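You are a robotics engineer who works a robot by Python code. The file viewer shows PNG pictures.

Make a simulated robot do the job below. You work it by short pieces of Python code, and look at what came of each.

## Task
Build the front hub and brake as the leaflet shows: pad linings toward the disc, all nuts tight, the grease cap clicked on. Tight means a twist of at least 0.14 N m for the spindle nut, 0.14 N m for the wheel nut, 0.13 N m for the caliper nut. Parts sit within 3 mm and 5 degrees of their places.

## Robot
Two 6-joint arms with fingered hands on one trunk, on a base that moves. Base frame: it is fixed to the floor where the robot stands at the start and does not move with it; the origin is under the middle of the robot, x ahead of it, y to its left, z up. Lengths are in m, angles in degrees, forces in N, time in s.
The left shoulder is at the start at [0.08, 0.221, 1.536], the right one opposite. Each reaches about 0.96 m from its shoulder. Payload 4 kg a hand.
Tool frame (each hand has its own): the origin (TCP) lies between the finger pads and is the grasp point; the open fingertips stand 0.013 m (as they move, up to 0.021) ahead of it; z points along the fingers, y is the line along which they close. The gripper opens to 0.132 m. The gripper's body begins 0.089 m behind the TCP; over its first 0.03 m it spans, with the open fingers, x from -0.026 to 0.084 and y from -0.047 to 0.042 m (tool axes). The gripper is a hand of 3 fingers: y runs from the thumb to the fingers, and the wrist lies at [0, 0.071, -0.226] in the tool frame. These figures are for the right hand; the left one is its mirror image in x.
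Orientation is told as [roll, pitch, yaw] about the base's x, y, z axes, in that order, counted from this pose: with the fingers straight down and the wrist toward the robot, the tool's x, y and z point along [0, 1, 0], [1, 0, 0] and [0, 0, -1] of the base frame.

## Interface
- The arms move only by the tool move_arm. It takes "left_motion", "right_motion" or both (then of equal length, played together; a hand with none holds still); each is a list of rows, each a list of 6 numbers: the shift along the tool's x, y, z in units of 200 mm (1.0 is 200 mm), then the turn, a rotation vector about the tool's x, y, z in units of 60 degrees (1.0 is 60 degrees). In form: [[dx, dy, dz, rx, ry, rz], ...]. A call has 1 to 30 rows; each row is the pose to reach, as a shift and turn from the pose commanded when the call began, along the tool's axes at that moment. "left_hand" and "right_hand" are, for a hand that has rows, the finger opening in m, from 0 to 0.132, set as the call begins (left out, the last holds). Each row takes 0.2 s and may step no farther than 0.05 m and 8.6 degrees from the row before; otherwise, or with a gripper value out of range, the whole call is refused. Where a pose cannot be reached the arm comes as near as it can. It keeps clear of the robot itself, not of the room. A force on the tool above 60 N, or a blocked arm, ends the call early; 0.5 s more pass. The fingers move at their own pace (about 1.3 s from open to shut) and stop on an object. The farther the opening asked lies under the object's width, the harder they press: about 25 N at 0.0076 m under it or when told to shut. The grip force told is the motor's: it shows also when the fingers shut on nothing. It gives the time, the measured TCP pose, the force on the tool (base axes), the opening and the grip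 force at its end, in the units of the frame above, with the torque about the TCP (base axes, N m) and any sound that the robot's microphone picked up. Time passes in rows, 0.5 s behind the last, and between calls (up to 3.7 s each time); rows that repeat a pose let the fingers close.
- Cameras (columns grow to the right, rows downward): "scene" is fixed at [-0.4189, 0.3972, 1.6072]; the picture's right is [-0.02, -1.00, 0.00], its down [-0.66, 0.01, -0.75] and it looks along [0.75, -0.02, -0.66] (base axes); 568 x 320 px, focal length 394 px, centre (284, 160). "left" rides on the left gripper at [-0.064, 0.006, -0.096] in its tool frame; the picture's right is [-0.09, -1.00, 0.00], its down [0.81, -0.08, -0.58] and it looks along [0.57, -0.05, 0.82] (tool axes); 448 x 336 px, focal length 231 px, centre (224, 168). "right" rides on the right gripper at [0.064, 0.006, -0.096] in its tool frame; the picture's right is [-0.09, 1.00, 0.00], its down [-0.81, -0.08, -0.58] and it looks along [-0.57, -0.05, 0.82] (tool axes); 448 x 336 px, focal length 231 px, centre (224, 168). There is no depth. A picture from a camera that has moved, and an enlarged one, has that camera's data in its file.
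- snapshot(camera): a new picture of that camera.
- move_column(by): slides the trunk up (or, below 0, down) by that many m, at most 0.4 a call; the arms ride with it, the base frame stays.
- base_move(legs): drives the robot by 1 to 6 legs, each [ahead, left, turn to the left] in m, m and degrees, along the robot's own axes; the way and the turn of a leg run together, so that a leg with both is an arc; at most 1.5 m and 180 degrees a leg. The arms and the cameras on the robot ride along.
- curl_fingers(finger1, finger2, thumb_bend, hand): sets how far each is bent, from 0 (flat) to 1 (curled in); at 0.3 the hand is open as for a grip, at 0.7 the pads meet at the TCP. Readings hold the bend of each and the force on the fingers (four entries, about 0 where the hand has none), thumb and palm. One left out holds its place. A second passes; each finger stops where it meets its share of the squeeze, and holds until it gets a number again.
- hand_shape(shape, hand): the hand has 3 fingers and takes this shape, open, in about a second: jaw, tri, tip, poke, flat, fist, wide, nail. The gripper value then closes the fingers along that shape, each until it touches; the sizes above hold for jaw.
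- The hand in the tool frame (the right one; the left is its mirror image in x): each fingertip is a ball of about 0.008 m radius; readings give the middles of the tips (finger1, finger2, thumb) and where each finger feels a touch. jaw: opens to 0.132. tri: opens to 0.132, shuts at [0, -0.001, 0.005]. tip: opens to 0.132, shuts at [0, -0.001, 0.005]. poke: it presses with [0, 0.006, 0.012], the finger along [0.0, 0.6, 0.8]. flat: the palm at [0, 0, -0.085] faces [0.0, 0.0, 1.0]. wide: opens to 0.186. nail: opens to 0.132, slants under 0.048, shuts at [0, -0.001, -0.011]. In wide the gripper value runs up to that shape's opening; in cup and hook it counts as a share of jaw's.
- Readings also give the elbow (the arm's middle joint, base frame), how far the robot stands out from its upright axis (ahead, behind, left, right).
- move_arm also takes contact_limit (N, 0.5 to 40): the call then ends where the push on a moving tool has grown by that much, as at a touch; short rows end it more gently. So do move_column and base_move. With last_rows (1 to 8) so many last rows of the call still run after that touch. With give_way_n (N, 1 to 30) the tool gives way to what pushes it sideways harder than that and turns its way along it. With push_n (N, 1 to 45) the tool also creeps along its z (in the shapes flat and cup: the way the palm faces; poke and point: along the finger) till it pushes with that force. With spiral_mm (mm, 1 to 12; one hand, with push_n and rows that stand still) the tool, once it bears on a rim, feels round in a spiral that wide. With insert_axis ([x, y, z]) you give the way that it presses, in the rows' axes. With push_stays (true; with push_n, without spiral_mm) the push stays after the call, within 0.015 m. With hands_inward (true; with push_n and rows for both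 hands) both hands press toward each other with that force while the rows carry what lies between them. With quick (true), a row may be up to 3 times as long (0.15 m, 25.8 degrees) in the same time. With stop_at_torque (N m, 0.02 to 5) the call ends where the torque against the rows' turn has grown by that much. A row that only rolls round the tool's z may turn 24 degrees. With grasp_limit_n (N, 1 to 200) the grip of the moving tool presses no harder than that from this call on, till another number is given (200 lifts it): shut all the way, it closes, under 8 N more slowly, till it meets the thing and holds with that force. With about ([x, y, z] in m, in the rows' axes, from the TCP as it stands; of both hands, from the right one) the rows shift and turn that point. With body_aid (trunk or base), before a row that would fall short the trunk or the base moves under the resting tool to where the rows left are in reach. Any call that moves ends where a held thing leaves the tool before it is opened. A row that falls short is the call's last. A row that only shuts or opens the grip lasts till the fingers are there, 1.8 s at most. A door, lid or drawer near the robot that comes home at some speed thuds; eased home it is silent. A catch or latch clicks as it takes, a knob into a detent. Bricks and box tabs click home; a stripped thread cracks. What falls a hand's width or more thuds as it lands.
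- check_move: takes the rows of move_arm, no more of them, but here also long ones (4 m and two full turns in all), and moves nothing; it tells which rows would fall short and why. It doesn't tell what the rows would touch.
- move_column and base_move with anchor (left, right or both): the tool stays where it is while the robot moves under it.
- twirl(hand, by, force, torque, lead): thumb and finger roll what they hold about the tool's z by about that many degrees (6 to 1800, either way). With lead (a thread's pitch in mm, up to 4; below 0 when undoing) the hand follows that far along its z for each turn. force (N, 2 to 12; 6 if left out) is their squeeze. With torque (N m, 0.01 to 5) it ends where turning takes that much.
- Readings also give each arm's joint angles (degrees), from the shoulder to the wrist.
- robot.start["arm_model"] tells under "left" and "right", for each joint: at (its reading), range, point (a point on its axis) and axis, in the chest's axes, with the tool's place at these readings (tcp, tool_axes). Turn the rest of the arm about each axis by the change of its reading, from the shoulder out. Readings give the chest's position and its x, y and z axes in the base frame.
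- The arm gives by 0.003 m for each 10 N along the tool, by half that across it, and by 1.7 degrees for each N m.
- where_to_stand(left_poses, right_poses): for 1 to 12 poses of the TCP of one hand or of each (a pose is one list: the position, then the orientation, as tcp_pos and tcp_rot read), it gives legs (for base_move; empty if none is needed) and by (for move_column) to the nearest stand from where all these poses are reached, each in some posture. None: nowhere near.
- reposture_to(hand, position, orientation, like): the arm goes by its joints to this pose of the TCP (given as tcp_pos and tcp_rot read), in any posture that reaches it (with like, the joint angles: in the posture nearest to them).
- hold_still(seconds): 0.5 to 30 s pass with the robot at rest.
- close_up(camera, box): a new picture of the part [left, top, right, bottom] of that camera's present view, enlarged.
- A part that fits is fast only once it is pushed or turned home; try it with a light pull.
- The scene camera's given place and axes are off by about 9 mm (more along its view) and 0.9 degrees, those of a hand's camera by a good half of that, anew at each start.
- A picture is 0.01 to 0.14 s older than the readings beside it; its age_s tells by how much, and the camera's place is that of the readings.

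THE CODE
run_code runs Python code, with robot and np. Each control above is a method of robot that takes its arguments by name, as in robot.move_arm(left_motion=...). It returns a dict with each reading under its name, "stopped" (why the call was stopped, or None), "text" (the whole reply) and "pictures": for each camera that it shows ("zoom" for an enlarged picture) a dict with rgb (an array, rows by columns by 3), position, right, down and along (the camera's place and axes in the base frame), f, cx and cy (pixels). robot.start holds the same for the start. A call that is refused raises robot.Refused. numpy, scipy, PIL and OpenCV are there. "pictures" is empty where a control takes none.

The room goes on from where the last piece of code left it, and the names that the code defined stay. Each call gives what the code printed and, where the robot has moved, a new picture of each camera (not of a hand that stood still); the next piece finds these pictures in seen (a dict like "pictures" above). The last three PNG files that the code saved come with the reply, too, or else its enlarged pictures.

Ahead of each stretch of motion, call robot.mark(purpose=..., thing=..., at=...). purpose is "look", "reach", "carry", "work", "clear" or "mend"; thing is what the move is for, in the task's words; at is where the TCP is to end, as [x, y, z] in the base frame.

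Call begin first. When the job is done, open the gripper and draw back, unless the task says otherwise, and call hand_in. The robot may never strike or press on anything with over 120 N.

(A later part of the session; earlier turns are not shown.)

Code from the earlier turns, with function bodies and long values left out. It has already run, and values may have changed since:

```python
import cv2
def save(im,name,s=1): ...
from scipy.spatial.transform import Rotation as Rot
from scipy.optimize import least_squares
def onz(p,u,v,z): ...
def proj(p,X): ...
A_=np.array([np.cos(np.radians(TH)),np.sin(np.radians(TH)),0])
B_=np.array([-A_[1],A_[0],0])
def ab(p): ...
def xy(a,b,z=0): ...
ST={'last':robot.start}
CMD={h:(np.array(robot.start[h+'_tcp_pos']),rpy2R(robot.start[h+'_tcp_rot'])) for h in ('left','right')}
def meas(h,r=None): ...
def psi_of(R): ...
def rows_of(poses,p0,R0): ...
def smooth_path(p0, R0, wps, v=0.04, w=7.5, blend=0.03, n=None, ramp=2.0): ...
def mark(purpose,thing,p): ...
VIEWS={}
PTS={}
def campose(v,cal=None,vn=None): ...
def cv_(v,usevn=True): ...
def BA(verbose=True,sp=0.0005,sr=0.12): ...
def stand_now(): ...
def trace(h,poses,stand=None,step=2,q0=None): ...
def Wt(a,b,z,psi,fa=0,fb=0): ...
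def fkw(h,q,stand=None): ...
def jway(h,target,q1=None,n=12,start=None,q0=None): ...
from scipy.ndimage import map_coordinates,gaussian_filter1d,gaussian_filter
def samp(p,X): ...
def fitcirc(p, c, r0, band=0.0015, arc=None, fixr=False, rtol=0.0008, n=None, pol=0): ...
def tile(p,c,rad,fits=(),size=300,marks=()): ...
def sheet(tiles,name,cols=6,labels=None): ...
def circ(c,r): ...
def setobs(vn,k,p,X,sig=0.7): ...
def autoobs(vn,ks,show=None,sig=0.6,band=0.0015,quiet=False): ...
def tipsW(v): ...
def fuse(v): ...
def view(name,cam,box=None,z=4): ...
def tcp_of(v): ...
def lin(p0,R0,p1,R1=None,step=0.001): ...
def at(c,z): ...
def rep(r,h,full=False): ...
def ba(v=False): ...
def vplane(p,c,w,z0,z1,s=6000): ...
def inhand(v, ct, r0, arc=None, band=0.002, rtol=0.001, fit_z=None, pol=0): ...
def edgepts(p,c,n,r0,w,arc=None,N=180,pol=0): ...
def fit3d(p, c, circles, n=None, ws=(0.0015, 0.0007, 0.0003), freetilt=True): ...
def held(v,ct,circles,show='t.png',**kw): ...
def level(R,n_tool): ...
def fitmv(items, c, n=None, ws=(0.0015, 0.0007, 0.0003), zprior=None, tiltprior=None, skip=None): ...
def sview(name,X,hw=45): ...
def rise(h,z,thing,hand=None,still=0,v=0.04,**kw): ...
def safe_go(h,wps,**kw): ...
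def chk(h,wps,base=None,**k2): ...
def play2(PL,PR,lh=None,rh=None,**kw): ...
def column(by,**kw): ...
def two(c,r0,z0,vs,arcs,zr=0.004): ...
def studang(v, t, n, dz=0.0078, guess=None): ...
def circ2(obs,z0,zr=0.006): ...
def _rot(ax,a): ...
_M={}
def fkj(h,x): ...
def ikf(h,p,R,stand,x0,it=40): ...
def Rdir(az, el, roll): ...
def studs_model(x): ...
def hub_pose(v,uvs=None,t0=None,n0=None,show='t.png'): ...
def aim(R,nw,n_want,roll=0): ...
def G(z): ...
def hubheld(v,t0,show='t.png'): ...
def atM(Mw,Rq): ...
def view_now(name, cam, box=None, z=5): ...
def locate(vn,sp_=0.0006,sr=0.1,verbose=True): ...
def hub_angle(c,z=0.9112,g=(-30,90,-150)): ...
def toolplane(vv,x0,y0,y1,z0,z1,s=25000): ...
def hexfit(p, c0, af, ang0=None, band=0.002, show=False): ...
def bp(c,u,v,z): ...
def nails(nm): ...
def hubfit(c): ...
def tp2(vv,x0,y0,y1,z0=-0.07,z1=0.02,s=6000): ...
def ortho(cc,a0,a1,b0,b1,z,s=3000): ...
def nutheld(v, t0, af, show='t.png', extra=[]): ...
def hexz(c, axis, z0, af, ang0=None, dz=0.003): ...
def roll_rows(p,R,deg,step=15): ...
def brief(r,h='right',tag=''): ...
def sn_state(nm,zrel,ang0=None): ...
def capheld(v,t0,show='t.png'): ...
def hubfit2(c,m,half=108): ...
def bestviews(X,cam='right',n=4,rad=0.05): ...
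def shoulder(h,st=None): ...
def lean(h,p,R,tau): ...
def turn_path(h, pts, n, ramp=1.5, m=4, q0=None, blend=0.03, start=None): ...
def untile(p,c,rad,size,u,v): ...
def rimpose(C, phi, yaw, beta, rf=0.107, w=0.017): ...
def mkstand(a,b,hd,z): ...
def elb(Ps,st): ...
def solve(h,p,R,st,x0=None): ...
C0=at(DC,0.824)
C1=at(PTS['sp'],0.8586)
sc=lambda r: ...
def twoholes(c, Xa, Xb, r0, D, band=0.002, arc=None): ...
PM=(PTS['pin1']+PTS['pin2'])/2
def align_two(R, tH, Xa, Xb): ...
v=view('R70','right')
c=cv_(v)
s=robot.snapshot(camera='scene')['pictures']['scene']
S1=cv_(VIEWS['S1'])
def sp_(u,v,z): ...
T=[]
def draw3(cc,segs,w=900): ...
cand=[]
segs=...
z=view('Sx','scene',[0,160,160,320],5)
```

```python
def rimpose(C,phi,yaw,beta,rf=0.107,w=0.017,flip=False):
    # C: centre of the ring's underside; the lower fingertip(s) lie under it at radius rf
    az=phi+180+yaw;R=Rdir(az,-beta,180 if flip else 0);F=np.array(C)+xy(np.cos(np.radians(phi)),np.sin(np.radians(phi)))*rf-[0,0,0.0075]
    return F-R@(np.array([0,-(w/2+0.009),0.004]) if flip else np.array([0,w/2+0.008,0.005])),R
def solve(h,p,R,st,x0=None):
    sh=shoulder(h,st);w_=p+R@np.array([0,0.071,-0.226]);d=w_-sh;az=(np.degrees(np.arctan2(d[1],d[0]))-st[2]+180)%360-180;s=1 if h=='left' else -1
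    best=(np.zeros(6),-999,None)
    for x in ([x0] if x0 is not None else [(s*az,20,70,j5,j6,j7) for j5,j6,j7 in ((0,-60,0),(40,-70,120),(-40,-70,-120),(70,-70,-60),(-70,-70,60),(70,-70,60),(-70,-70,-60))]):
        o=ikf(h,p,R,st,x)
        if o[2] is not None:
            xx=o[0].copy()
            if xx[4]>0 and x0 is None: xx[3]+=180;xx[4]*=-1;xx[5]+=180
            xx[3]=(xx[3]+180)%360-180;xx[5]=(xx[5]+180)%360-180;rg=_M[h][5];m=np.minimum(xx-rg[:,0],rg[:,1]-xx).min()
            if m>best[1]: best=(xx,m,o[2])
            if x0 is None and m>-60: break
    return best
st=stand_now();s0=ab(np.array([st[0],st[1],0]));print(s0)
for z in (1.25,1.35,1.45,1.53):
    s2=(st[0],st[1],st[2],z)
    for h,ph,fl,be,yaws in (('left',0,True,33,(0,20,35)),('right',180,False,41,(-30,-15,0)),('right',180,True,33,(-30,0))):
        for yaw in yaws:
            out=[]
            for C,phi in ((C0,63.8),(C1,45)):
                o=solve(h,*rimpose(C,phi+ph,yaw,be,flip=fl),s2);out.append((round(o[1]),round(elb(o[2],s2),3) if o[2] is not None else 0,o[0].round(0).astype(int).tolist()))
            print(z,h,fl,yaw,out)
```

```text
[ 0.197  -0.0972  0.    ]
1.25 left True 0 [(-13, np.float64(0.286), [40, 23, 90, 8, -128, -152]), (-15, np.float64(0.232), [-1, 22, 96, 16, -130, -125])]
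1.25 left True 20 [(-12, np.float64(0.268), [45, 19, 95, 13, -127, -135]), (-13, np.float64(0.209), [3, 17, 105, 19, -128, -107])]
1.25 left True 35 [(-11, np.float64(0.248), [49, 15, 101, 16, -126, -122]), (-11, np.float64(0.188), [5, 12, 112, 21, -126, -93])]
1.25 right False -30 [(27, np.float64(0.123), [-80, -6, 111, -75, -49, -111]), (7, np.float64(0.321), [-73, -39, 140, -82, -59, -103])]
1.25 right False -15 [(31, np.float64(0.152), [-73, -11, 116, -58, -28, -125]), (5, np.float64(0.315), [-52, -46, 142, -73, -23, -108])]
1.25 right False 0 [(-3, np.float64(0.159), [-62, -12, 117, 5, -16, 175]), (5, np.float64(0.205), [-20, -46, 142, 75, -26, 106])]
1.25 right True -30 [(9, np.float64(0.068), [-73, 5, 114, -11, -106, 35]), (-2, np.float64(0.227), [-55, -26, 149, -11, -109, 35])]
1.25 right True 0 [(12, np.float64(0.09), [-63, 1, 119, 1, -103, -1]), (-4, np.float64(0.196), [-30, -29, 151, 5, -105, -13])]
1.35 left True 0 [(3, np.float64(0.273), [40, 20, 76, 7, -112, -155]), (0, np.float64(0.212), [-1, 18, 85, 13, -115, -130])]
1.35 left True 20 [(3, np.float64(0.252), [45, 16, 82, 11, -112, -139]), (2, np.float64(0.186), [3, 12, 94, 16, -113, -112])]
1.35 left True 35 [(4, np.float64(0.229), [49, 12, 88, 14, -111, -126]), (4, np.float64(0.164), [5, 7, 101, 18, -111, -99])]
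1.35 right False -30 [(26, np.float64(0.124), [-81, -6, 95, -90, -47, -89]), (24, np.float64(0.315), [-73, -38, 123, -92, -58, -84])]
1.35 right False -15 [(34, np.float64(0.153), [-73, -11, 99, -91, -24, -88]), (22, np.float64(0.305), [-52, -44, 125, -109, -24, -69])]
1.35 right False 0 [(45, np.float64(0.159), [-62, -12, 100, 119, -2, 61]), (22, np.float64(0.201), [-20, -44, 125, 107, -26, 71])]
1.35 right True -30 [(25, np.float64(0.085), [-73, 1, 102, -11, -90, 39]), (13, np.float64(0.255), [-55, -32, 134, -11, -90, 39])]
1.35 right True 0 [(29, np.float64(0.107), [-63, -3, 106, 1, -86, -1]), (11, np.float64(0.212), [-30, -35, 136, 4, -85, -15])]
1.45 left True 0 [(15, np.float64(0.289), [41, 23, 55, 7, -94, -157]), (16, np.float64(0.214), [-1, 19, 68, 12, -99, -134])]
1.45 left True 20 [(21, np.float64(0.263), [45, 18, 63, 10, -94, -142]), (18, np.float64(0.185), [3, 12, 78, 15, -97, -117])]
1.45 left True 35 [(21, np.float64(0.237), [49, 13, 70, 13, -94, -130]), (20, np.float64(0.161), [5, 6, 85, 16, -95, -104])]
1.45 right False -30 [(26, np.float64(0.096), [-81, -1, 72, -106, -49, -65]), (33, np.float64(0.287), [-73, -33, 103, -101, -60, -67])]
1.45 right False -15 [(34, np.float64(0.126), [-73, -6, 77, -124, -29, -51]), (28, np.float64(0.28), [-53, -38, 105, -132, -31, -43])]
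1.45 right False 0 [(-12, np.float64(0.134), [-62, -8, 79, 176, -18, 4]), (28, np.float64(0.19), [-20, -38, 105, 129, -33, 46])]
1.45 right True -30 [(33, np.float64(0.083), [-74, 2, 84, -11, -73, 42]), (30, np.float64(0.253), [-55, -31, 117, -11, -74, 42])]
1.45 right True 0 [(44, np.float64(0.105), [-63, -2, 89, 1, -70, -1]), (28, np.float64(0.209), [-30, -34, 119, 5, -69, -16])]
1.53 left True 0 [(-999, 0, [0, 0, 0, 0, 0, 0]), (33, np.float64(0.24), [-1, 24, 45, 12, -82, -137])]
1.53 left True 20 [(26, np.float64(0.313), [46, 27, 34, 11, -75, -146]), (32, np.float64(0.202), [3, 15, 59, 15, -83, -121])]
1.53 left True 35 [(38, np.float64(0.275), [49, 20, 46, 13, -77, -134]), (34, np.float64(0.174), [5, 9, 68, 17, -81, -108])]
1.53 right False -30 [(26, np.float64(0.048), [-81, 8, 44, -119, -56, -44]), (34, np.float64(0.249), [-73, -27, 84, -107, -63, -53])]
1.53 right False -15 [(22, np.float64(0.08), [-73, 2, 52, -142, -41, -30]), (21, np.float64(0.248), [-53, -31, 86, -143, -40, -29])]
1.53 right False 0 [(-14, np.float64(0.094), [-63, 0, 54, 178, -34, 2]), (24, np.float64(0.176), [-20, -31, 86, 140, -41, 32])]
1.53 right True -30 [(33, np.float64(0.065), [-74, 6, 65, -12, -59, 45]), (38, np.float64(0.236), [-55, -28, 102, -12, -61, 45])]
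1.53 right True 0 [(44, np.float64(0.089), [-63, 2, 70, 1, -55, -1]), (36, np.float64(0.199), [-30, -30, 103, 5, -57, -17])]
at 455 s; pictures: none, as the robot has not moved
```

```python
def sphere_on(im,cc,uv0,s,size,X,r,col=(0,255,0)):
    o=np.array(cc['position']);d=X-o;L=np.linalg.norm(d);d/=L;e1=np.cross(d,[0.3,0.2,1]);e1/=np.linalg.norm(e1);e2=np.cross(d,e1)
    th=np.linspace(0,2*np.pi,48);Q=X-d*r*r/L+r*np.sqrt(1-(r/L)**2)*(np.cos(th)[:,None]*e1+np.sin(th)[:,None]*e2)
    for q in (proj(cc,Q)-uv0)*s+size/2: cv2.circle(im,tuple((q*16).astype(int)),16,col,-1,cv2.LINE_AA,4)
def handpic(nm,pts,cen=(0,-0.03,-0.012),rad=0.036,size=700):
    vv=VIEWS[nm];cc=cv_(vv);pp,RR=tcp_of(vv);C=pp+RR@np.array(cen);im=tile(cc,C,rad,[],size);im=(np.clip(im/255.,0,1)**0.55*255).astype(np.uint8)
    uv=proj(cc,C);s=size/(2*rad*cc['f']/np.linalg.norm(C-cc['position'])*1.25)
    for t_,r_ in pts: sphere_on(im,cc,uv,s,size,pp+RR@np.array(t_),r_)
    return im
a=handpic('R29',[((0,-0.0199,0.0048),0.0083),((0,-0.0313,-0.0095),0.0080),((0,-0.047,-0.0426),0.0095)])
b=handpic('R26',[((0,-0.0291,0.0035),0.0083),((0,-0.0385,-0.012),0.0080),((0,-0.053,-0.044),0.0095)],cen=(0,-0.037,-0.012))
save(np.hstack([a,b]),'t.png');print(VIEWS['R26']['tips'],VIEWS['R29']['tips'])
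```

```text
[[0.0116, 0.0276, 0.0048], [-0.0127, 0.0266, 0.0055], [-0.0002, -0.0282, 0.0031]] [[0.012, 0.0185, 0.0066], [-0.012, 0.018, 0.0062], [0.0001, -0.0199, 0.0048]]
at 455 s; pictures: t.png
```

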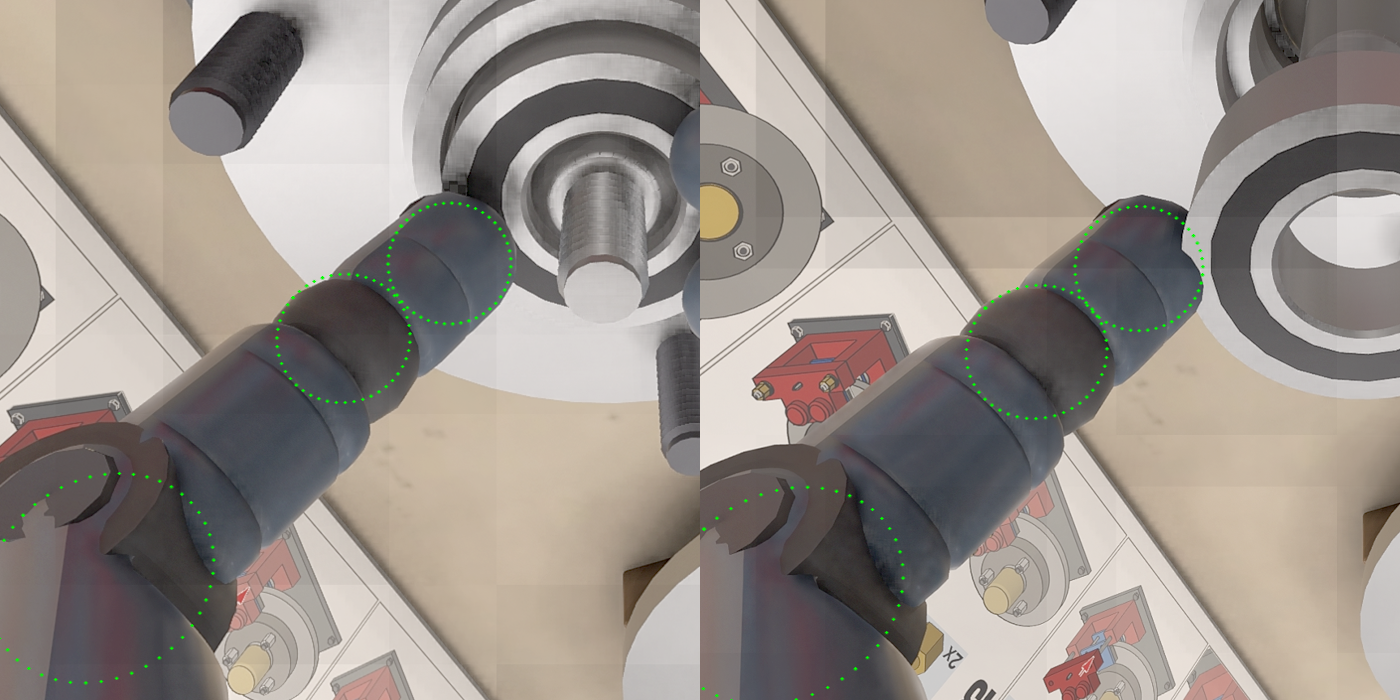

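```python
PH0=62.0;YAW=8;BE=32
def dpose(h,C,phi,rf=0.106,w=0.012,dz=0.0):
    p,R=rimpose(C,phi+(180 if h=='right' else 0),YAW,BE,rf,w,True);return p+[0,0,dz],R
def q7(x): return np.array([x[0],x[1],0,x[2],x[3],x[4],x[5]])
st=stand_now();ZT=1.452;s2=(st[0],st[1],st[2],ZT);DZ=st[3]-ZT;print(DZ)
for h in ('left','right'):
    for lab,pose in (('hover',dpose(h,C0,PH0,0.15,0.025,0.04)),('out',dpose(h,C0,PH0,0.137,0.025)),('in',dpose(h,C0,PH0)),('mid',dpose(h,(C0+C1)/2,PH0-9.4)),('lifted end',dpose(h,at(C1,0.824),PH0-18.8)),('end',dpose(h,C1,PH0-18.8)),('back',dpose(h,C1,PH0-18.8,0.14,0.025))):
        o=solve(h,*pose,s2);print(h,lab,ab(pose[0]).round(3),round(o[1]),round(elb(o[2],s2),3) if o[2] is not None else 0,o[0].round(0))
HOV={h:dpose(h,C0,PH0,0.15,0.025,0.04+DZ) for h in ('left','right')}
CMD['right']=tcp_of(VIEWS['R70']);CMD['left']=meas('left')
WAY={}
for h in ('left','right'):
    o=solve(h,*HOV[h],st);WAY[h]=jway(h,HOV[h],q7(o[0]),n=12)
    for p,R in WAY[h]: print(h,ab(p).round(3),'z',ab(R[:,2]).round(2),'psi %.0f'%psi_of(R))
    print(sum(np.degrees(np.linalg.norm(Rot.from_matrix(b[1]@a[1].T).as_rotvec())) for a,b in zip([CMD[h]]+WAY[h],WAY[h])))
```

```text
0.13290000000000002
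left hover [0.624 0.354 0.877] 17 0.321 [  43.   29.   53.    8.  -98. -153.]
left out [0.618 0.343 0.837] 18 0.321 [  43.   29.   46.    8.  -91. -154.]
left in [0.604 0.319 0.831] 19 0.29 [  42.   23.   54.    8.  -93. -153.]
left mid [0.638 0.165 0.849] 17 0.223 [  22.   15.   69.   11.  -98. -141.]
left lifted end [0.67  0.009 0.831] 24 0.218 [   1.   19.   60.   14.  -91. -131.]
left end [0.67  0.009 0.866] 18 0.21 [   1.   18.   68.   14.  -97. -129.]
left back [0.693 0.03  0.871] 18 0.235 [   3.   22.   63.   13.  -97. -132.]
right hover [0.488 0.104 0.877] 40 0.143 [-61. -10. 102.   3. -75. -10.]
right out [0.495 0.116 0.837] 46 0.128 [-61.  -7.  93.   3. -69. -10.]
right in [0.508 0.14  0.831] 46 0.107 [-61.  -2.  88.   3. -68. -10.]
right mid [0.514 0.005 0.849] 41 0.191 [-50. -20. 106.   4. -69. -12.]
right lifted end [ 0.522 -0.129  0.831] 34 0.192 [-25. -32. 111.   9. -63. -29.]
right end [ 0.522 -0.129  0.866] 30 0.196 [-25. -33. 117.   8. -68. -28.]
right back [ 0.499 -0.149  0.871] 27 0.195 [-22. -38. 120.  10. -67. -32.]
left [0.777 0.46  1.192] z [ 0.06  0.22 -0.97] psi 143
left [0.79  0.492 1.178] z [ 0.17  0.38 -0.91] psi 126
left [0.808 0.511 1.167] z [ 0.34  0.46 -0.82] psi 109
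left [0.827 0.515 1.155] z [ 0.51  0.45 -0.74] psi 91
left [0.842 0.504 1.142] z [ 0.67  0.33 -0.67] psi 70
left [0.848 0.482 1.125] z [ 0.77  0.14 -0.62] psi 46
left [0.841 0.451 1.105] z [ 0.79 -0.1  -0.6 ] psi 21
left [0.82  0.417 1.084] z [ 0.72 -0.36 -0.59] psi -6
left [0.784 0.386 1.062] z [ 0.55 -0.59 -0.59] psi -32
left [0.736 0.363 1.043] z [ 0.3  -0.76 -0.58] psi -57
left [0.681 0.352 1.025] z [ 0.01 -0.83 -0.56] psi -82
left [0.624 0.354 1.01 ] z [-0.29 -0.8  -0.53] psi -110
268.57570631439955
right [ 0.583 -0.122  0.972] z [-0.04  0.14 -0.99] psi 173
right [ 0.571 -0.088  0.972] z [-0.06  0.28 -0.96] psi 167
right [ 0.559 -0.056  0.976] z [-0.07  0.4  -0.91] psi 161
right [ 0.548 -0.027  0.981] z [-0.07  0.51 -0.85] psi 155
right [0.538 0.    0.987] z [-0.06  0.61 -0.79] psi 149
right [0.529 0.024 0.994] z [-0.03  0.69 -0.73] psi 143
right [0.522 0.045 1.   ] z [ 0.    0.75 -0.66] psi 136
right [0.515 0.063 1.005] z [ 0.05  0.79 -0.61] psi 127
right [0.509 0.078 1.009] z [ 0.11  0.82 -0.57] psi 117
right [0.502 0.09  1.012] z [ 0.17  0.83 -0.54] psi 103
right [0.496 0.098 1.012] z [ 0.23  0.82 -0.53] psi 87
right [0.488 0.104 1.01 ] z [ 0.29  0.8  -0.53] psi 70
122.8298375587725
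at 455 s; pictures: none, as the robot has not moved
```

```python
def maxstep(P,base): return np.max([(np.linalg.norm(b[0]-a[0]),np.degrees(np.linalg.norm(Rot.from_matrix(b[1]@a[1].T).as_rotvec()))) for a,b in zip([base]+P[:-1],P)],0).round(4)
WR=[(p+[0,0,0.018*np.sin(np.pi*min(1,(i+1)/7))],R) for i,(p,R) in enumerate(WAY['right'])]
PL=smooth_path(*CMD['left'],WAY['left'][:11],v=0.05,w=8,n=30,ramp=1.0,blend=0.03)
PR=smooth_path(*CMD['right'],WR,v=0.02,w=8,n=30,ramp=4,blend=0.02)
print(maxstep(PL,CMD['left']),maxstep(PR,CMD['right']))
t_=robot.check_move(left_motion=rows_of(PL,*CMD['left']),right_motion=rows_of(PR,*CMD['right']))['text'];print(t_);assert 'every row' in t_
mark('reach','disc',dpose('right',C0,PH0)[0])
r=play2(PL,PR,lh=0.026,rh=0.026)
```

```text
[0.0218 8.4665] [0.0133 5.3183]
every row is in reach
left fingertips at the last pose, as now bent (base frame): [[0.273, 0.689, 1.074], [0.29, 0.707, 1.072], [0.226, 0.743, 0.97]]
right fingertips at the last pose, as now bent (base frame): [[0.258, 0.436, 1.054], [0.28, 0.446, 1.054], [0.293, 0.386, 0.96]]
t=461.1 left ab [0.68   0.3518 1.0256] psi -82.4 tilt [  0.81 -47.6 ] F [-0.6  0.2  0. ] T [ 0.015 -0.014  0.03 ] open 0.0261 grip 0.1
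   tips [[-0.0116, 0.0214, 0.0051], [0.011, 0.0206, 0.0044], [-0.0004, -0.0219, 0.0042]] ff [0.1, 0.1, 0.0, 0.0, 0.1, 0.1] q [43.2, 28.2, 0.0, 58.0, 10.4, -98.7, -129.4]
t=461.1 right ab [0.4884 0.1031 1.0107] psi 69.8 tilt [16.8  45.65] F [-0.6 -0.5  1. ] T [-0.022  0.021 -0.02 ] open 0.027 grip 0.1
   tips [[0.0118, 0.0211, 0.0048], [-0.012, 0.0203, 0.0046], [0.0003, -0.0217, 0.0036]] ff [0.1, 0.1, 0.0, 0.0, 0.0, 0.0] q [-61.2, -9.9, 0.0, 102.9, 2.8, -75.1, -9.0]
at 461 s; pictures: scene, right, left
```

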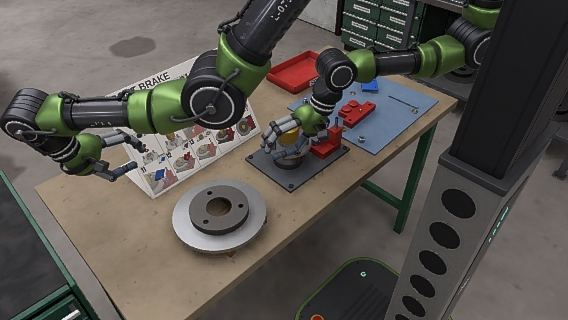

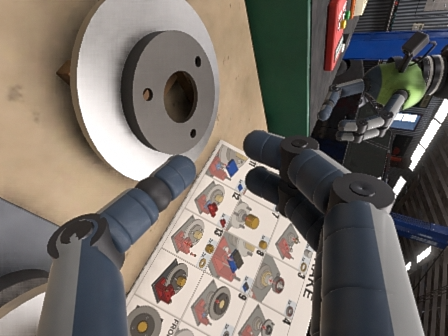

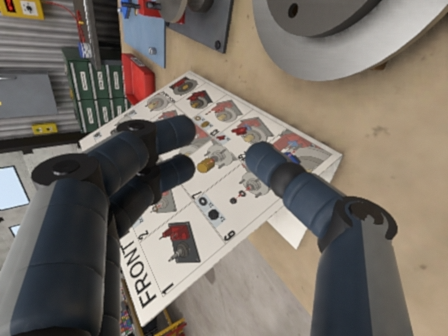

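```python
vR=view('R71','right');vL=view('L15','left')
cR=cv_(vR);autoobs('R71',['dh1','dh2','dh3'],band=0.003)
CMD['right']=tcp_of(vR);CMD['left']=tcp_of(vL)
old={h:CMD[h] for h in CMD};z0=ST['last']['chest position'][2]
r=column(-0.133)
for h in CMD: CMD[h]=(meas(h)[0],old[h][1])
OUT={h:dpose(h,C0,PH0,0.137,0.026,0.002) for h in CMD}
PL=smooth_path(*CMD['left'],[dpose('left',C0,PH0,0.146,0.026,0.03),OUT['left']],v=0.012,w=5,n=11,ramp=2,blend=0.01)
PR=smooth_path(*CMD['right'],[OUT['right']],n=11,ramp=2)
print(maxstep(PL,CMD['left']))
r=play2(PL,PR)
vR=view('R72','right');vL=view('L16','left');cR=cv_(vR);cL=cv_(vL)
save(np.hstack([draw3(cR,[],750),draw3(cL,[],750)]),'t.png')
```

```text
R71 dh1 [2.69 1.53 0.  ] 6.94 1.0 0.2 
R71 dh2 [2.1  1.32 0.  ] 7.05 1.0 0.16 
R71 dh3 [2.55 1.85 0.  ] 6.97 1.0 0.18 
t=463.2 left ab [0.6802 0.3518 0.8934] psi -82.2 tilt [  0.68 -47.61] F [ 0.5 -0.8  0.4] T [ 0.015 -0.028  0.   ] open 0.0261 grip 0.0
   tips [[-0.0116, 0.0214, 0.0051], [0.011, 0.0206, 0.0044], [-0.0004, -0.0219, 0.0042]] ff [0.0, 0.0, 0.0, 0.0, 0.0, 0.1] q [43.2, 28.3, 0.0, 57.9, 10.3, -98.8, -129.3]
t=463.2 right ab [0.4864 0.1023 0.8772] psi 69.9 tilt [16.72 45.68] F [-0.4  0.1  1.2] T [0.006 0.036 0.02 ] open 0.027 grip 0.1
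   tips [[0.0118, 0.0211, 0.0048], [-0.012, 0.0203, 0.0046], [0.0003, -0.0217, 0.0036]] ff [0.0, 0.0, 0.0, 0.0, 0.1, 0.0] q [-61.2, -9.9, 0.0, 103.0, 2.8, -75.1, -9.0]
[0.2136, 0.0688, 1.4529]
[0.0104 3.7698]
t=465.9 left ab [0.6187 0.3423 0.8377] psi -110.1 tilt [-16.57 -45.57] F [ 0.2 -0.8  0.2] T [-0.029  0.042  0.03 ] open 0.0261 grip 0.0
   tips [[-0.0116, 0.0214, 0.0051], [0.011, 0.0206, 0.0044], [-0.0004, -0.0219, 0.0042]] ff [0.0, 0.0, 0.0, 0.0, 0.0, 0.1] q [43.1, 28.1, 0.0, 47.8, 7.9, -91.8, -154.0]
t=465.9 right ab [0.495  0.1175 0.8387] psi 69.9 tilt [16.81 45.65] F [-1.1  0.   0.9] T [0.021 0.022 0.   ] open 0.027 grip 0.0
   tips [[0.0118, 0.0211, 0.0048], [-0.012, 0.0203, 0.0046], [0.0003, -0.0217, 0.0036]] ff [0.0, 0.0, 0.0, 0.1, 0.1, 0.0] q [-61.1, -6.7, 0.0, 93.5, 2.9, -68.8, -9.5]
at 466 s; pictures: scene, right, left, t.png
```

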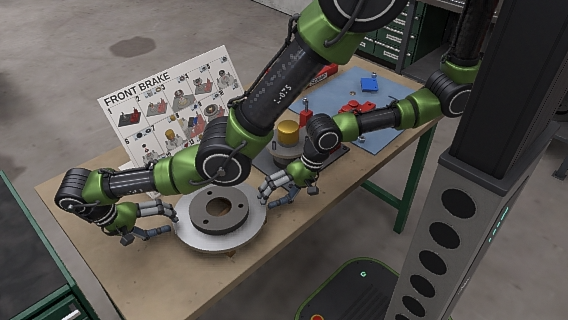

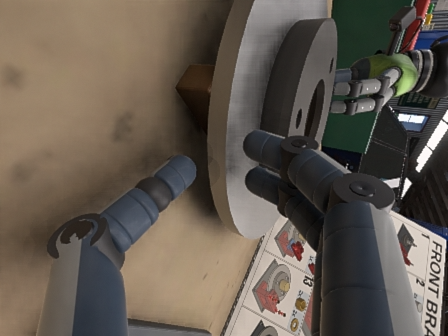

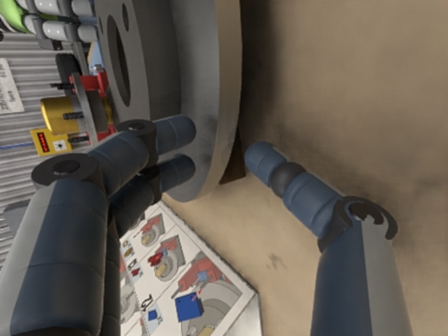

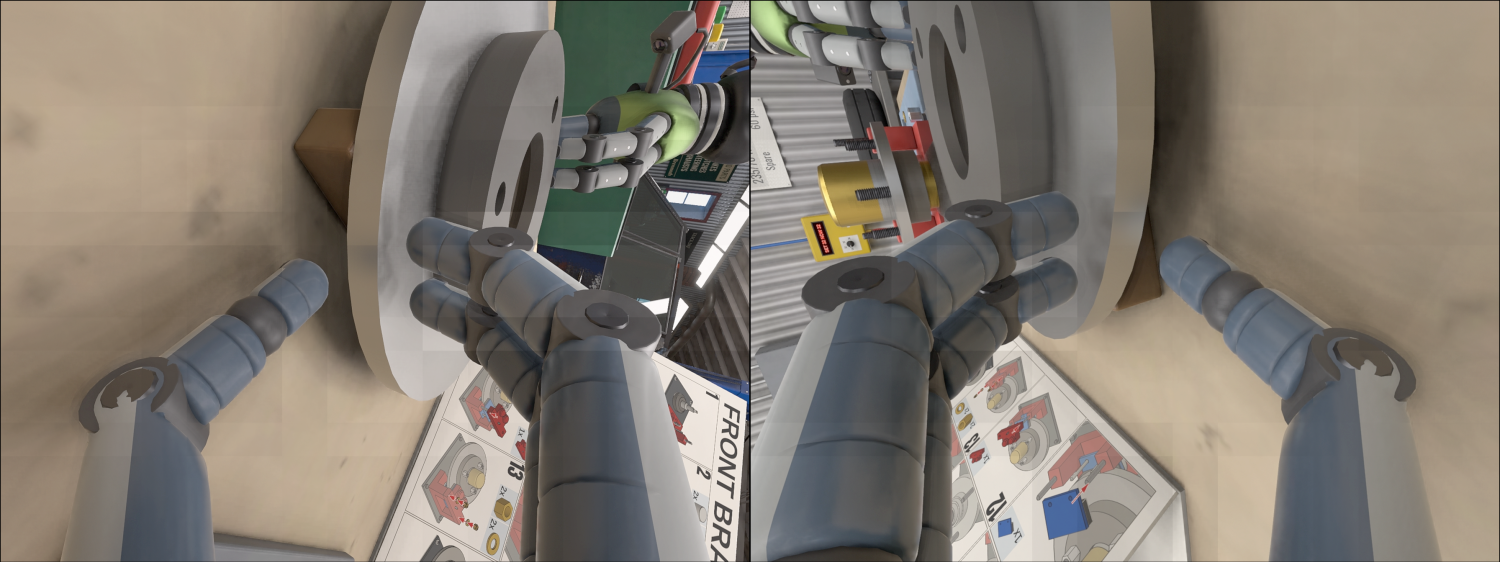

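```python
def ring_pts(r,z,c=(0,0),n=120,arc=None):
    th=np.radians(np.linspace(0,360,n,endpoint=False) if arc is None else np.linspace(arc[0]-arc[1],arc[0]+arc[1],n))
    U=np.cos(th)[:,None]*A_+np.sin(th)[:,None]*B_;return xy(c[0],c[1],z)+U*r,np.cross([0,0,1.],U)
def hand_caps(vv):
    # capsules of the fingers, in the tool frame, for masking
    tp=np.array(vv['tips']);out=[]
    for k in (0,1):
        t=tp[k];a=np.array([t[0],t[1]*0.72+0.021,-0.012]);b=np.array([t[0],t[1]*0.55+0.036,-0.043]);out+=[(t,a,0.010),(a,b,0.0125),(b,np.array([t[0],0.03,-0.095]),0.0125)]
    t=tp[2];b=np.array([0,t[1]*0.65-0.034,-0.043]);out+=[(t,b,0.011),(b,np.array([0,-0.03,-0.095]),0.014)]
    return out
def hidden(vv,X):
    if vv['cam']=='scene': return np.zeros(len(X),bool)
    p,R=tcp_of(vv);o=np.array(cv_(vv)['position']);D=X-o;L=np.linalg.norm(D,axis=1);D=D/L[:,None];m=np.zeros(len(X),bool)
    for a,b,r in hand_caps(vv):
        for f in np.linspace(0,1,8):
            s=p+R@(a+(b-a)*f)-o;al=D@s;m|=(np.linalg.norm(s-D*al[:,None],axis=1)<r)&(al<L+0.004)
    return m
def edgefit(views,model,C,Q=None,ws=(14,7,3),sp=(0.01,0.01,0.01),sr=(0.15,0.15,5),show=None,vis=None):
    # model(view) -> points and tangents about C in table axes; pose = shift and turn, with priors (m, deg)
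    C=np.array(C,float);Q=np.eye(3) if Q is None else Q;x=np.zeros(6);AB=np.stack([A_,B_,[0,0,1.]],1)
    def pose(x): return C+AB@x[:3]*0.001,Rot.from_rotvec(AB@np.radians(x[3:])).as_matrix()@Q
    for w in ws:
        Cn,Qn=pose(x);dat=[]
        for vv in views:
            cc=cv_(vv);P,T=model(vv,Qn.T@(np.array(cc['position'])-Cn));X=Cn+P@Qn.T;uv=proj(cc,X);t=proj(cc,X+T@Qn.T*1e-4)-uv;t/=np.linalg.norm(t,axis=1)[:,None];nn=np.stack([-t[:,1],t[:,0]],1)
            H_,W_=cc['rgb'].shape[:2];ok=((X-cc['position'])@cc['along']>0.02)&(uv[:,0]>w+6)&(uv[:,0]<W_-w-6)&(uv[:,1]>w+6)&(uv[:,1]<H_-w-6)&~hidden(vv,X)
            P,uv,nn=P[ok],uv[ok],nn[ok]
            if len(P)==0: continue
            d=np.arange(-w-4,w+4.01,0.5);G=uv[:,None]+nn[:,None]*d[None,:,None]-0.5
            im=cv2.remap(cc['rgb'],G[...,0].astype(np.float32),G[...,1].astype(np.float32),cv2.INTER_LINEAR).astype(np.float32)
            g=np.linalg.norm(gaussian_filter1d(np.sqrt(im+4),2.0,axis=1,order=1),axis=2)*(np.abs(d)<=w);g2=g*np.exp(-0.5*(d/(w*0.9))**2)
            k=np.clip(g2.argmax(1),1,len(d)-2);I=np.arange(len(P));y0,y1,y2=g[I,k-1],g[I,k],g[I,k+1];good=(y0>0)&(y2>0)&(y1>0.08)&(im.sum(2).min(1)>0)
            e=d[k]+np.clip(0.25*(y0-y2)/np.minimum(y0-2*y1+y2,-1e-9),-0.5,0.5)
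            dat.append((cc,P[good],(uv+nn*e[:,None])[good],nn[good]))
        fs=max(0.8,w/5)
        def res(x):
            Cn,Qn=pose(x);out=[]
            for cc,P,E,nn in dat:
                e=((proj(cc,Cn+P@Qn.T)-E)*nn).sum(1);out.append(np.sign(e)*fs*np.sqrt(np.log1p((e/fs)**2))/3)
            return np.concatenate(out+[x[:3]*0.001/np.array(sp),x[3:]/np.array(sr)])
        s=least_squares(res,x);x=s.x
    Cn,Qn=pose(x);inl=np.mean(np.abs(s.fun[:-6])<0.3);sd=np.sqrt(np.diag(np.linalg.inv(s.jac.T@s.jac)))
    ims=[]
    for cc,P,E,nn in dat:
        im=(np.clip(cc['rgb']/255.,0,1)**0.7*255).astype(np.uint8);U=proj(cc,Cn+P@Qn.T);e=np.abs(((U-E)*nn).sum(1))
        for q,e_ in zip(U,e): cv2.circle(im,tuple(q.astype(int)),max(2,im.shape[1]//500),(0,255,0) if e_<1.5 else (255,0,0),-1)
        ims.append(cv2.resize(im,(int(im.shape[1]*560/im.shape[0]),560),interpolation=cv2.INTER_AREA))
    return dict(c=Cn,Q=Qn,x=x,inl=inl,n=len(s.fun)-6,sd=sd,ims=ims)
def disc_model(vv,o):
    # about the centre of the ring's underside, holes at 108, -12, -132
    d=ab(o);m=np.degrees(np.arctan2(d[1],d[0]));L=np.hypot(d[0],d[1]);hw=lambda r:np.degrees(np.arccos(min(r/L,1)))-6
    parts=[ring_pts(0.1198,0,n=70,arc=(m,hw(0.12))),ring_pts(0.1199,0.0123,n=110,arc=(m,hw(0.12)+(45 if d[2]<0.3 else 115)))]
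    if d[2]>0.04:
        parts+=[ring_pts(0.0759,0.0325,n=120),ring_pts(0.0329,0.0325,n=60)]+[ring_pts(0.0068,0.0325,(0.056*np.cos(a),0.056*np.sin(a)),n=16) for a in np.radians([108,-12,-132])]
    return np.vstack([a for a,b in parts]),np.vstack([b for a,b in parts])
DF={};ims=[]
for h,vv in (('right',vR),('left',vL)):
    f=edgefit([vv],disc_model,C0,ws=(24,12,6,3),sr=(0.4,0.4,0.5));DF[h]=f;p,R=tcp_of(vv);tp=np.array(vv['tips'])
    T=p+R@tp[2];d=ab(f['Q'].T@(T-f['c']));Fs=[ab(f['Q'].T@(p+R@tp[k]-f['c'])) for k in (0,1)]
    print(h,f['x'].round(2),f['sd'].round(2),round(f['inl'],2),f['n'],'thumb r %.1f phi %.1f z %.1f'%(np.hypot(*d[:2])*1000,np.degrees(np.arctan2(d[1],d[0])),d[2]*1000),[(round(np.hypot(*q[:2])*1000,1),round(q[2]*1000,1)) for q in Fs]);ims+=f['ims']
save(np.hstack(ims),'t.png')
```

```text
right [ 0.64  1.3  -0.38 -0.05 -0.1  -0.04] [0.25 0.17 0.09 0.06 0.08 0.32] 0.93 261 thumb r 137.1 phi -118.2 z -6.0 [(np.float64(116.2), np.float64(29.7)), (np.float64(112.9), np.float64(29.1))]
left [ 1.45 -0.17 -0.1   0.   -0.05  0.  ] [0.14 0.28 0.08 0.07 0.08 0.3 ] 0.97 226 thumb r 136.7 phi 62.4 z -6.8 [(np.float64(111.9), np.float64(29.4)), (np.float64(116.5), np.float64(29.1))]
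at 466 s; pictures: t.png
```

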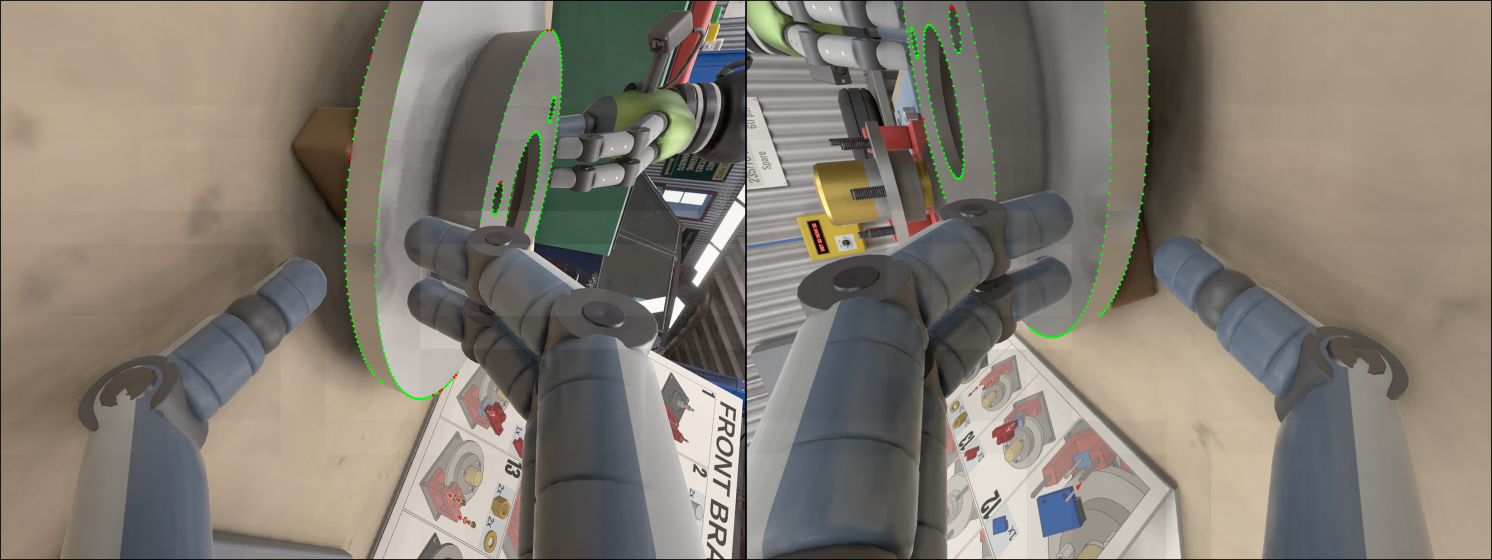

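```python
def disc_state(tag,C,Q=None,sr=(0.4,0.4,0.5),ws=(16,8,4,3),now=False,show=True):
    out={};ims=[]
    for h in ('right','left'):
        vv=(view_now if now else view)(h[0].upper()+tag,h,None,4);Ch=C[h] if isinstance(C,dict) else C;Qh=Q[h] if isinstance(Q,dict) else Q
        f=edgefit([vv],disc_model,Ch,Qh,ws=ws,sr=sr);p,R=tcp_of(vv);tp=np.array(vv['tips']);f['tcp']=(p,R);f['v']=vv
        T=p+R@tp[2];d=ab(f['Q'].T@(T-f['c']));Fs=[ab(f['Q'].T@(p+R@tp[k]-f['c'])) for k in (0,1)];rv=ab(np.degrees(Rot.from_matrix(f['Q']).as_rotvec()))
        print(h,'disc',ab(f['c']),'rot',rv.round(2),'inl',round(f['inl'],2),'| thumb r %.1f phi %.1f z %.1f'%(np.hypot(*d[:2])*1000,np.degrees(np.arctan2(d[1],d[0])),d[2]*1000),'fingers',[(round(float(np.hypot(*q[:2]))*1000,1),round(float(q[2])*1000,1)) for q in Fs])
        ims+=f['ims'];out[h]=f
    if show: save(np.hstack(ims),'t.png')
    return out
for h in CMD: CMD[h]=tcp_of(vR if h=='right' else vL)
TG={h:dpose(h,DF[h]['c'],PH0,0.129,0.022,-0.0016) for h in CMD}
PL,PR=[smooth_path(*CMD[h],[TG[h]],n=4,ramp=1) for h in ('left','right')]
r=play2(PL,PR,lh=0.022,rh=0.022,contact_limit=3)
D=disc_state('73',{h:DF[h]['c'] for h in DF},now=bool(r['stopped']))
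```

```text
t=467.1 left ab [0.6144 0.3367 0.8344] psi -109.7 tilt [-16.81 -45.76] F [-0.1 -0.5 -0.5] T [ 0.007 -0.007 -0.02 ] open 0.0227 grip 0.0
   tips [[-0.0115, 0.0183, 0.0052], [0.0116, 0.0193, 0.0042], [-0.0002, -0.0199, 0.0043]] ff [0.0, 0.1, 0.0, 0.0, 0.1, 0.1] q [42.8, 27.3, 0.0, 48.4, 8.0, -92.1, -153.8]
t=467.1 right ab [0.4984 0.1248 0.8339] psi 70.3 tilt [16.27 45.73] F [-0.1 -0.3  0.3] T [0.021 0.008 0.01 ] open 0.0211 grip 0.1
   tips [[0.0113, 0.0196, 0.005], [-0.0126, 0.0193, 0.0054], [-0.0005, -0.0192, 0.0041]] ff [0.0, 0.0, 0.1, 0.0, 0.1, 0.0] q [-60.9, -5.5, 0.0, 91.6, 3.2, -68.2, -10.3]
right disc [0.5566 0.2309 0.8237] rot [-0.14 -0.1  -0.01] inl 0.93 | thumb r 128.2 phi -117.9 z -8.2 fingers [(109.8, 24.3), (105.6, 23.8)]
left disc [0.5565 0.2288 0.8232] rot [ 0.01 -0.03 -0.02] inl 0.96 | thumb r 129.1 phi 62.2 z -8.1 fingers [(107.2, 24.0), (111.3, 25.3)]
at 467 s; pictures: scene, right, left, t.png
```

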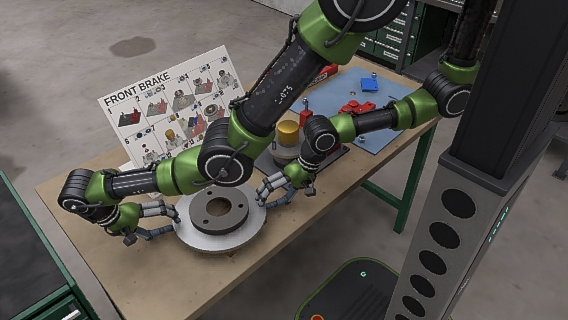

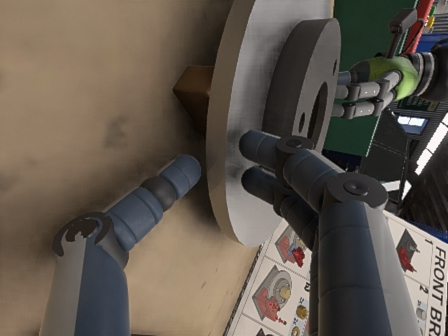

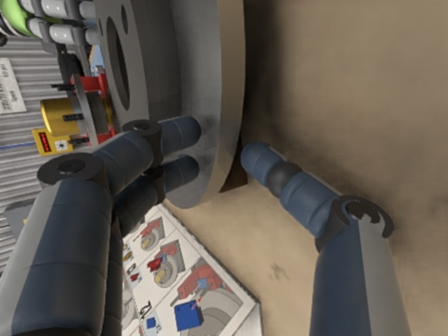

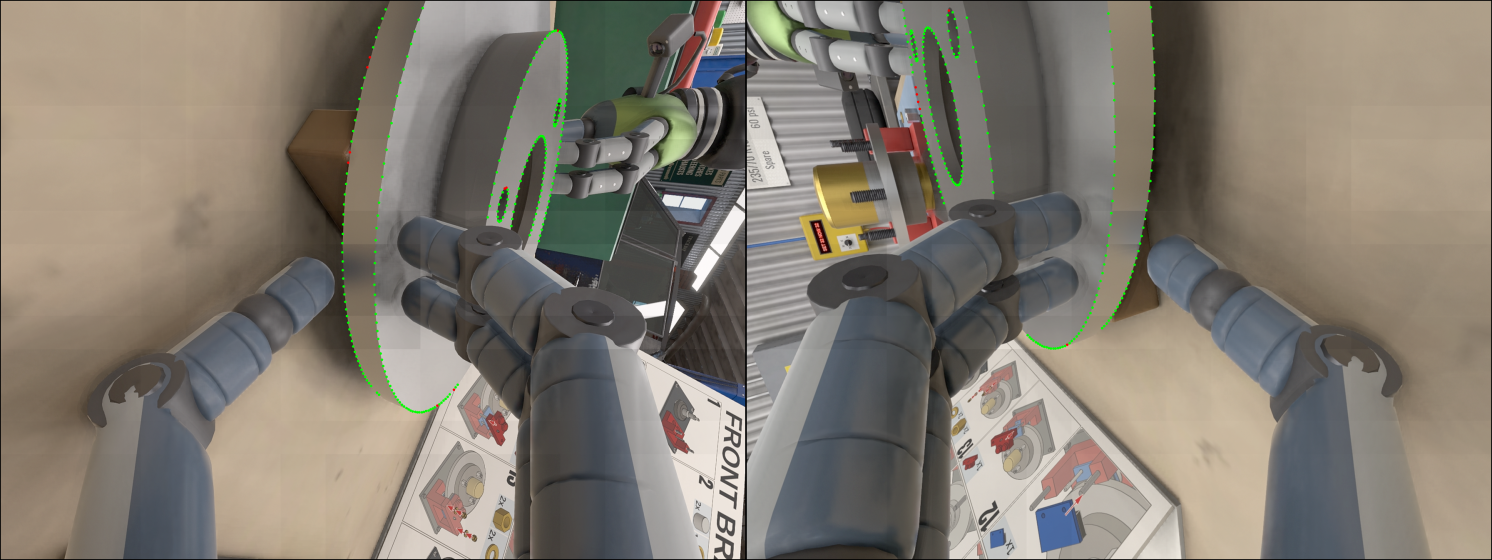

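```python
PP={}
for h in CMD:
    CMD[h]=D[h]['tcp'];p0,R0=CMD[h];pt,Rt=dpose(h,D[h]['c'],PH0,0.1095,0.022);pt=at(pt,p0[2]-0.0014)
    p1=at(p0+(pt-p0)*0.1,pt[2]);PP[h]=[(p1,R0)]+[(p1+(pt-p1)*k/6,R0) for k in range(1,7)]
r=play2(PP['left'],PP['right'],contact_limit=6)
D=disc_state('74',{h:D[h]['c'] for h in D},now=bool(r['stopped']))
```

```text
t=469.1 left ab [0.6035 0.3173 0.8315] psi -109.7 tilt [-16.81 -45.76] F [-0.8 -0.7 -0.5] T [-0.021 -0.022 -0.01 ] open 0.0229 grip 0.0
   tips [[-0.0115, 0.0183, 0.0052], [0.0116, 0.0193, 0.0042], [-0.0002, -0.0199, 0.0043]] ff [0.0, 0.1, 0.1, 0.0, 0.1, 0.0] q [42.1, 23.0, 0.0, 55.0, 8.2, -94.2, -152.7]
t=469.1 right ab [0.5096 0.1412 0.8338] psi 70.3 tilt [16.27 45.73] F [-0.7  0.9  0.4] T [-0.015  0.014 -0.04 ] open 0.0211 grip 0.1
   tips [[0.0113, 0.0196, 0.005], [-0.0126, 0.0193, 0.0054], [-0.0005, -0.0192, 0.0041]] ff [0.1, 0.1, 0.1, 0.0, 0.0, 0.0] q [-60.8, -2.4, 0.0, 88.3, 3.2, -68.0, -10.3]
right disc [0.5575 0.2305 0.8244] rot [-0.11 -0.09 -0.12] inl 0.9 | thumb r 108.4 phi -117.4 z -9.3 fingers [(90.1, 23.2), (85.9, 22.6)]
left disc [0.5564 0.2282 0.8232] rot [-0.05 -0.05 -0.02] inl 0.95 | thumb r 107.9 phi 62.5 z -9.9 fingers [(86.2, 22.2), (90.3, 23.4)]
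at 469 s; pictures: scene, right, left, t.png
```

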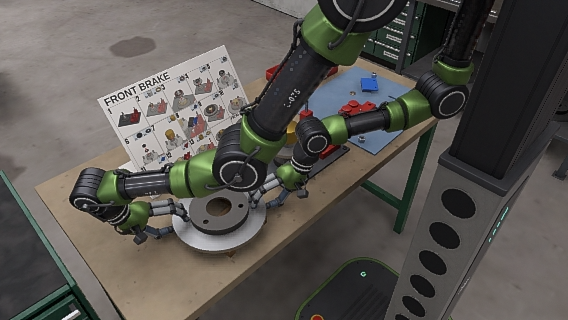

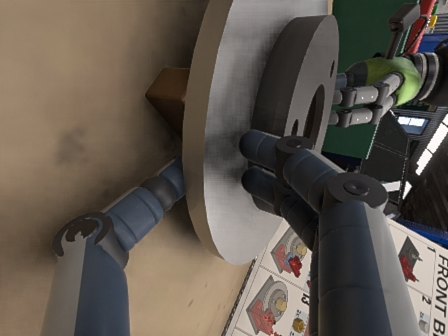

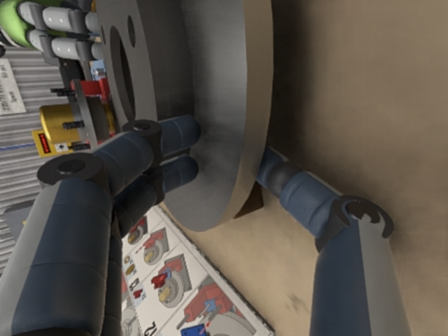

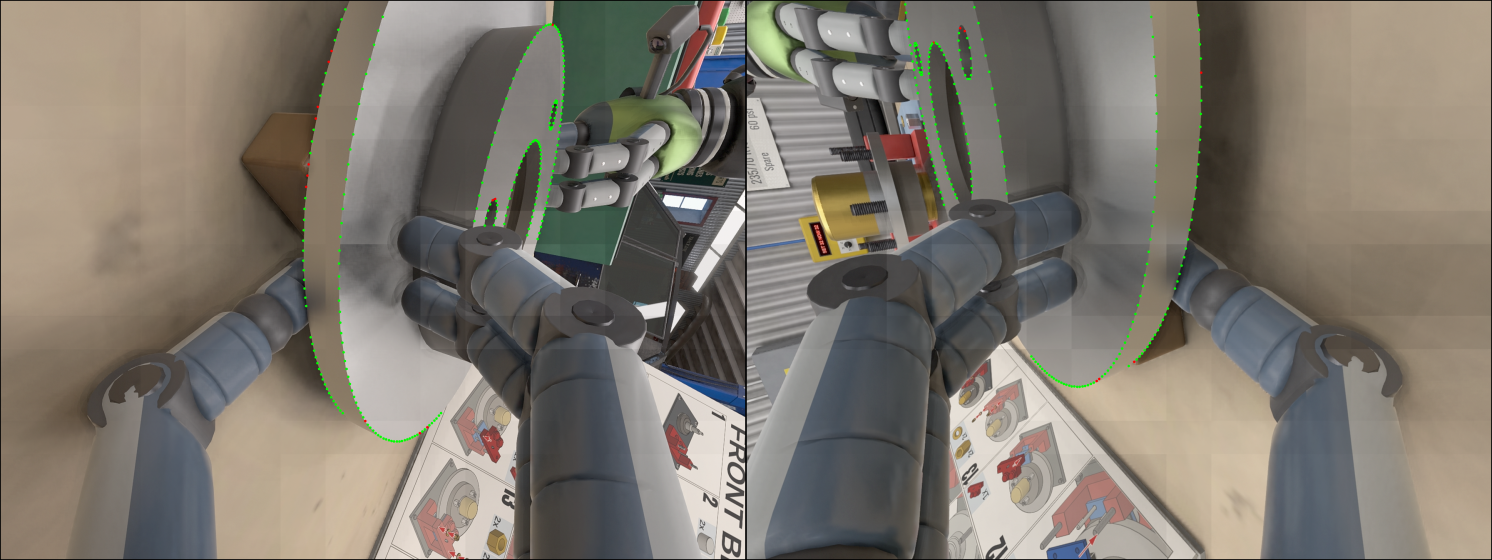

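```python
PP={}
for h in CMD:
    p0,R0=CMD[h];u=at(R0[:,2],0);u/=np.linalg.norm(u);PP[h]=[(p0,R0),(p0+u*0.0005,R0),(p0+u*0.0012,R0),(p0+u*0.0015,R0),(p0+u*0.0015,R0),(p0+u*0.0015,R0)]
r=play2(PP['left'],PP['right'],lh=0.0,rh=0.0,grasp_limit_n=200)
D=disc_state('75',{h:D[h]['c'] for h in D},now=bool(r['stopped']),sr=(1.5,1.5,1))
```

```text
t=471.1 left ab [0.6036 0.3167 0.8314] psi -109.7 tilt [-17.03 -46.07] F [-0.3  2.4 -0.6] T [-0.406  0.11  -0.04 ] open 0.0159 grip 24.8
   tips [[-0.0114, 0.0143, 0.0036], [0.0121, 0.0142, 0.0042], [0.0001, -0.014, 0.0037]] ff [12.0, 11.1, 0.0, 0.0, 23.8, 0.0] q [42.1, 23.4, 0.0, 54.1, 8.5, -94.3, -152.9]
   >> left_touch: [[-0.0107, 0.011, 0.0112], [0.0118, 0.0112, 0.0113], [-0.0003, -0.0106, -0.0005]]
t=471.1 right ab [0.5089 0.1414 0.8326] psi 70.3 tilt [16.41 46.13] F [-0.8  0.2  0.5] T [ 0.408 -0.194 -0.02 ] open 0.0139 grip 25.0
   tips [[0.0124, 0.0135, 0.0051], [-0.0123, 0.0142, 0.0057], [-0.0005, -0.0152, 0.003]] ff [10.8, 12.1, 0.0, 0.1, 24.1, 0.0] q [-60.8, -2.6, 0.0, 88.2, 3.3, -67.0, -10.5]
   >> right_touch: [[0.0105, 0.0106, 0.0109], [-0.0114, 0.0114, 0.0107], [0.0007, -0.0111, -0.0019]]
right disc [0.5573 0.2299 0.8236] rot [-0.09 -0.05 -0.27] inl 0.91 | thumb r 106.0 phi -117.4 z -5.3 fingers [(92.5, 18.2), (87.5, 18.4)]
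left disc [0.5563 0.2285 0.8235] rot [-0.01  0.04 -0.08] inl 0.92 | thumb r 104.7 phi 62.0 z -4.7 fingers [(89.3, 19.6), (92.6, 19.1)]
at 471 s; pictures: scene, right, left, t.png
```

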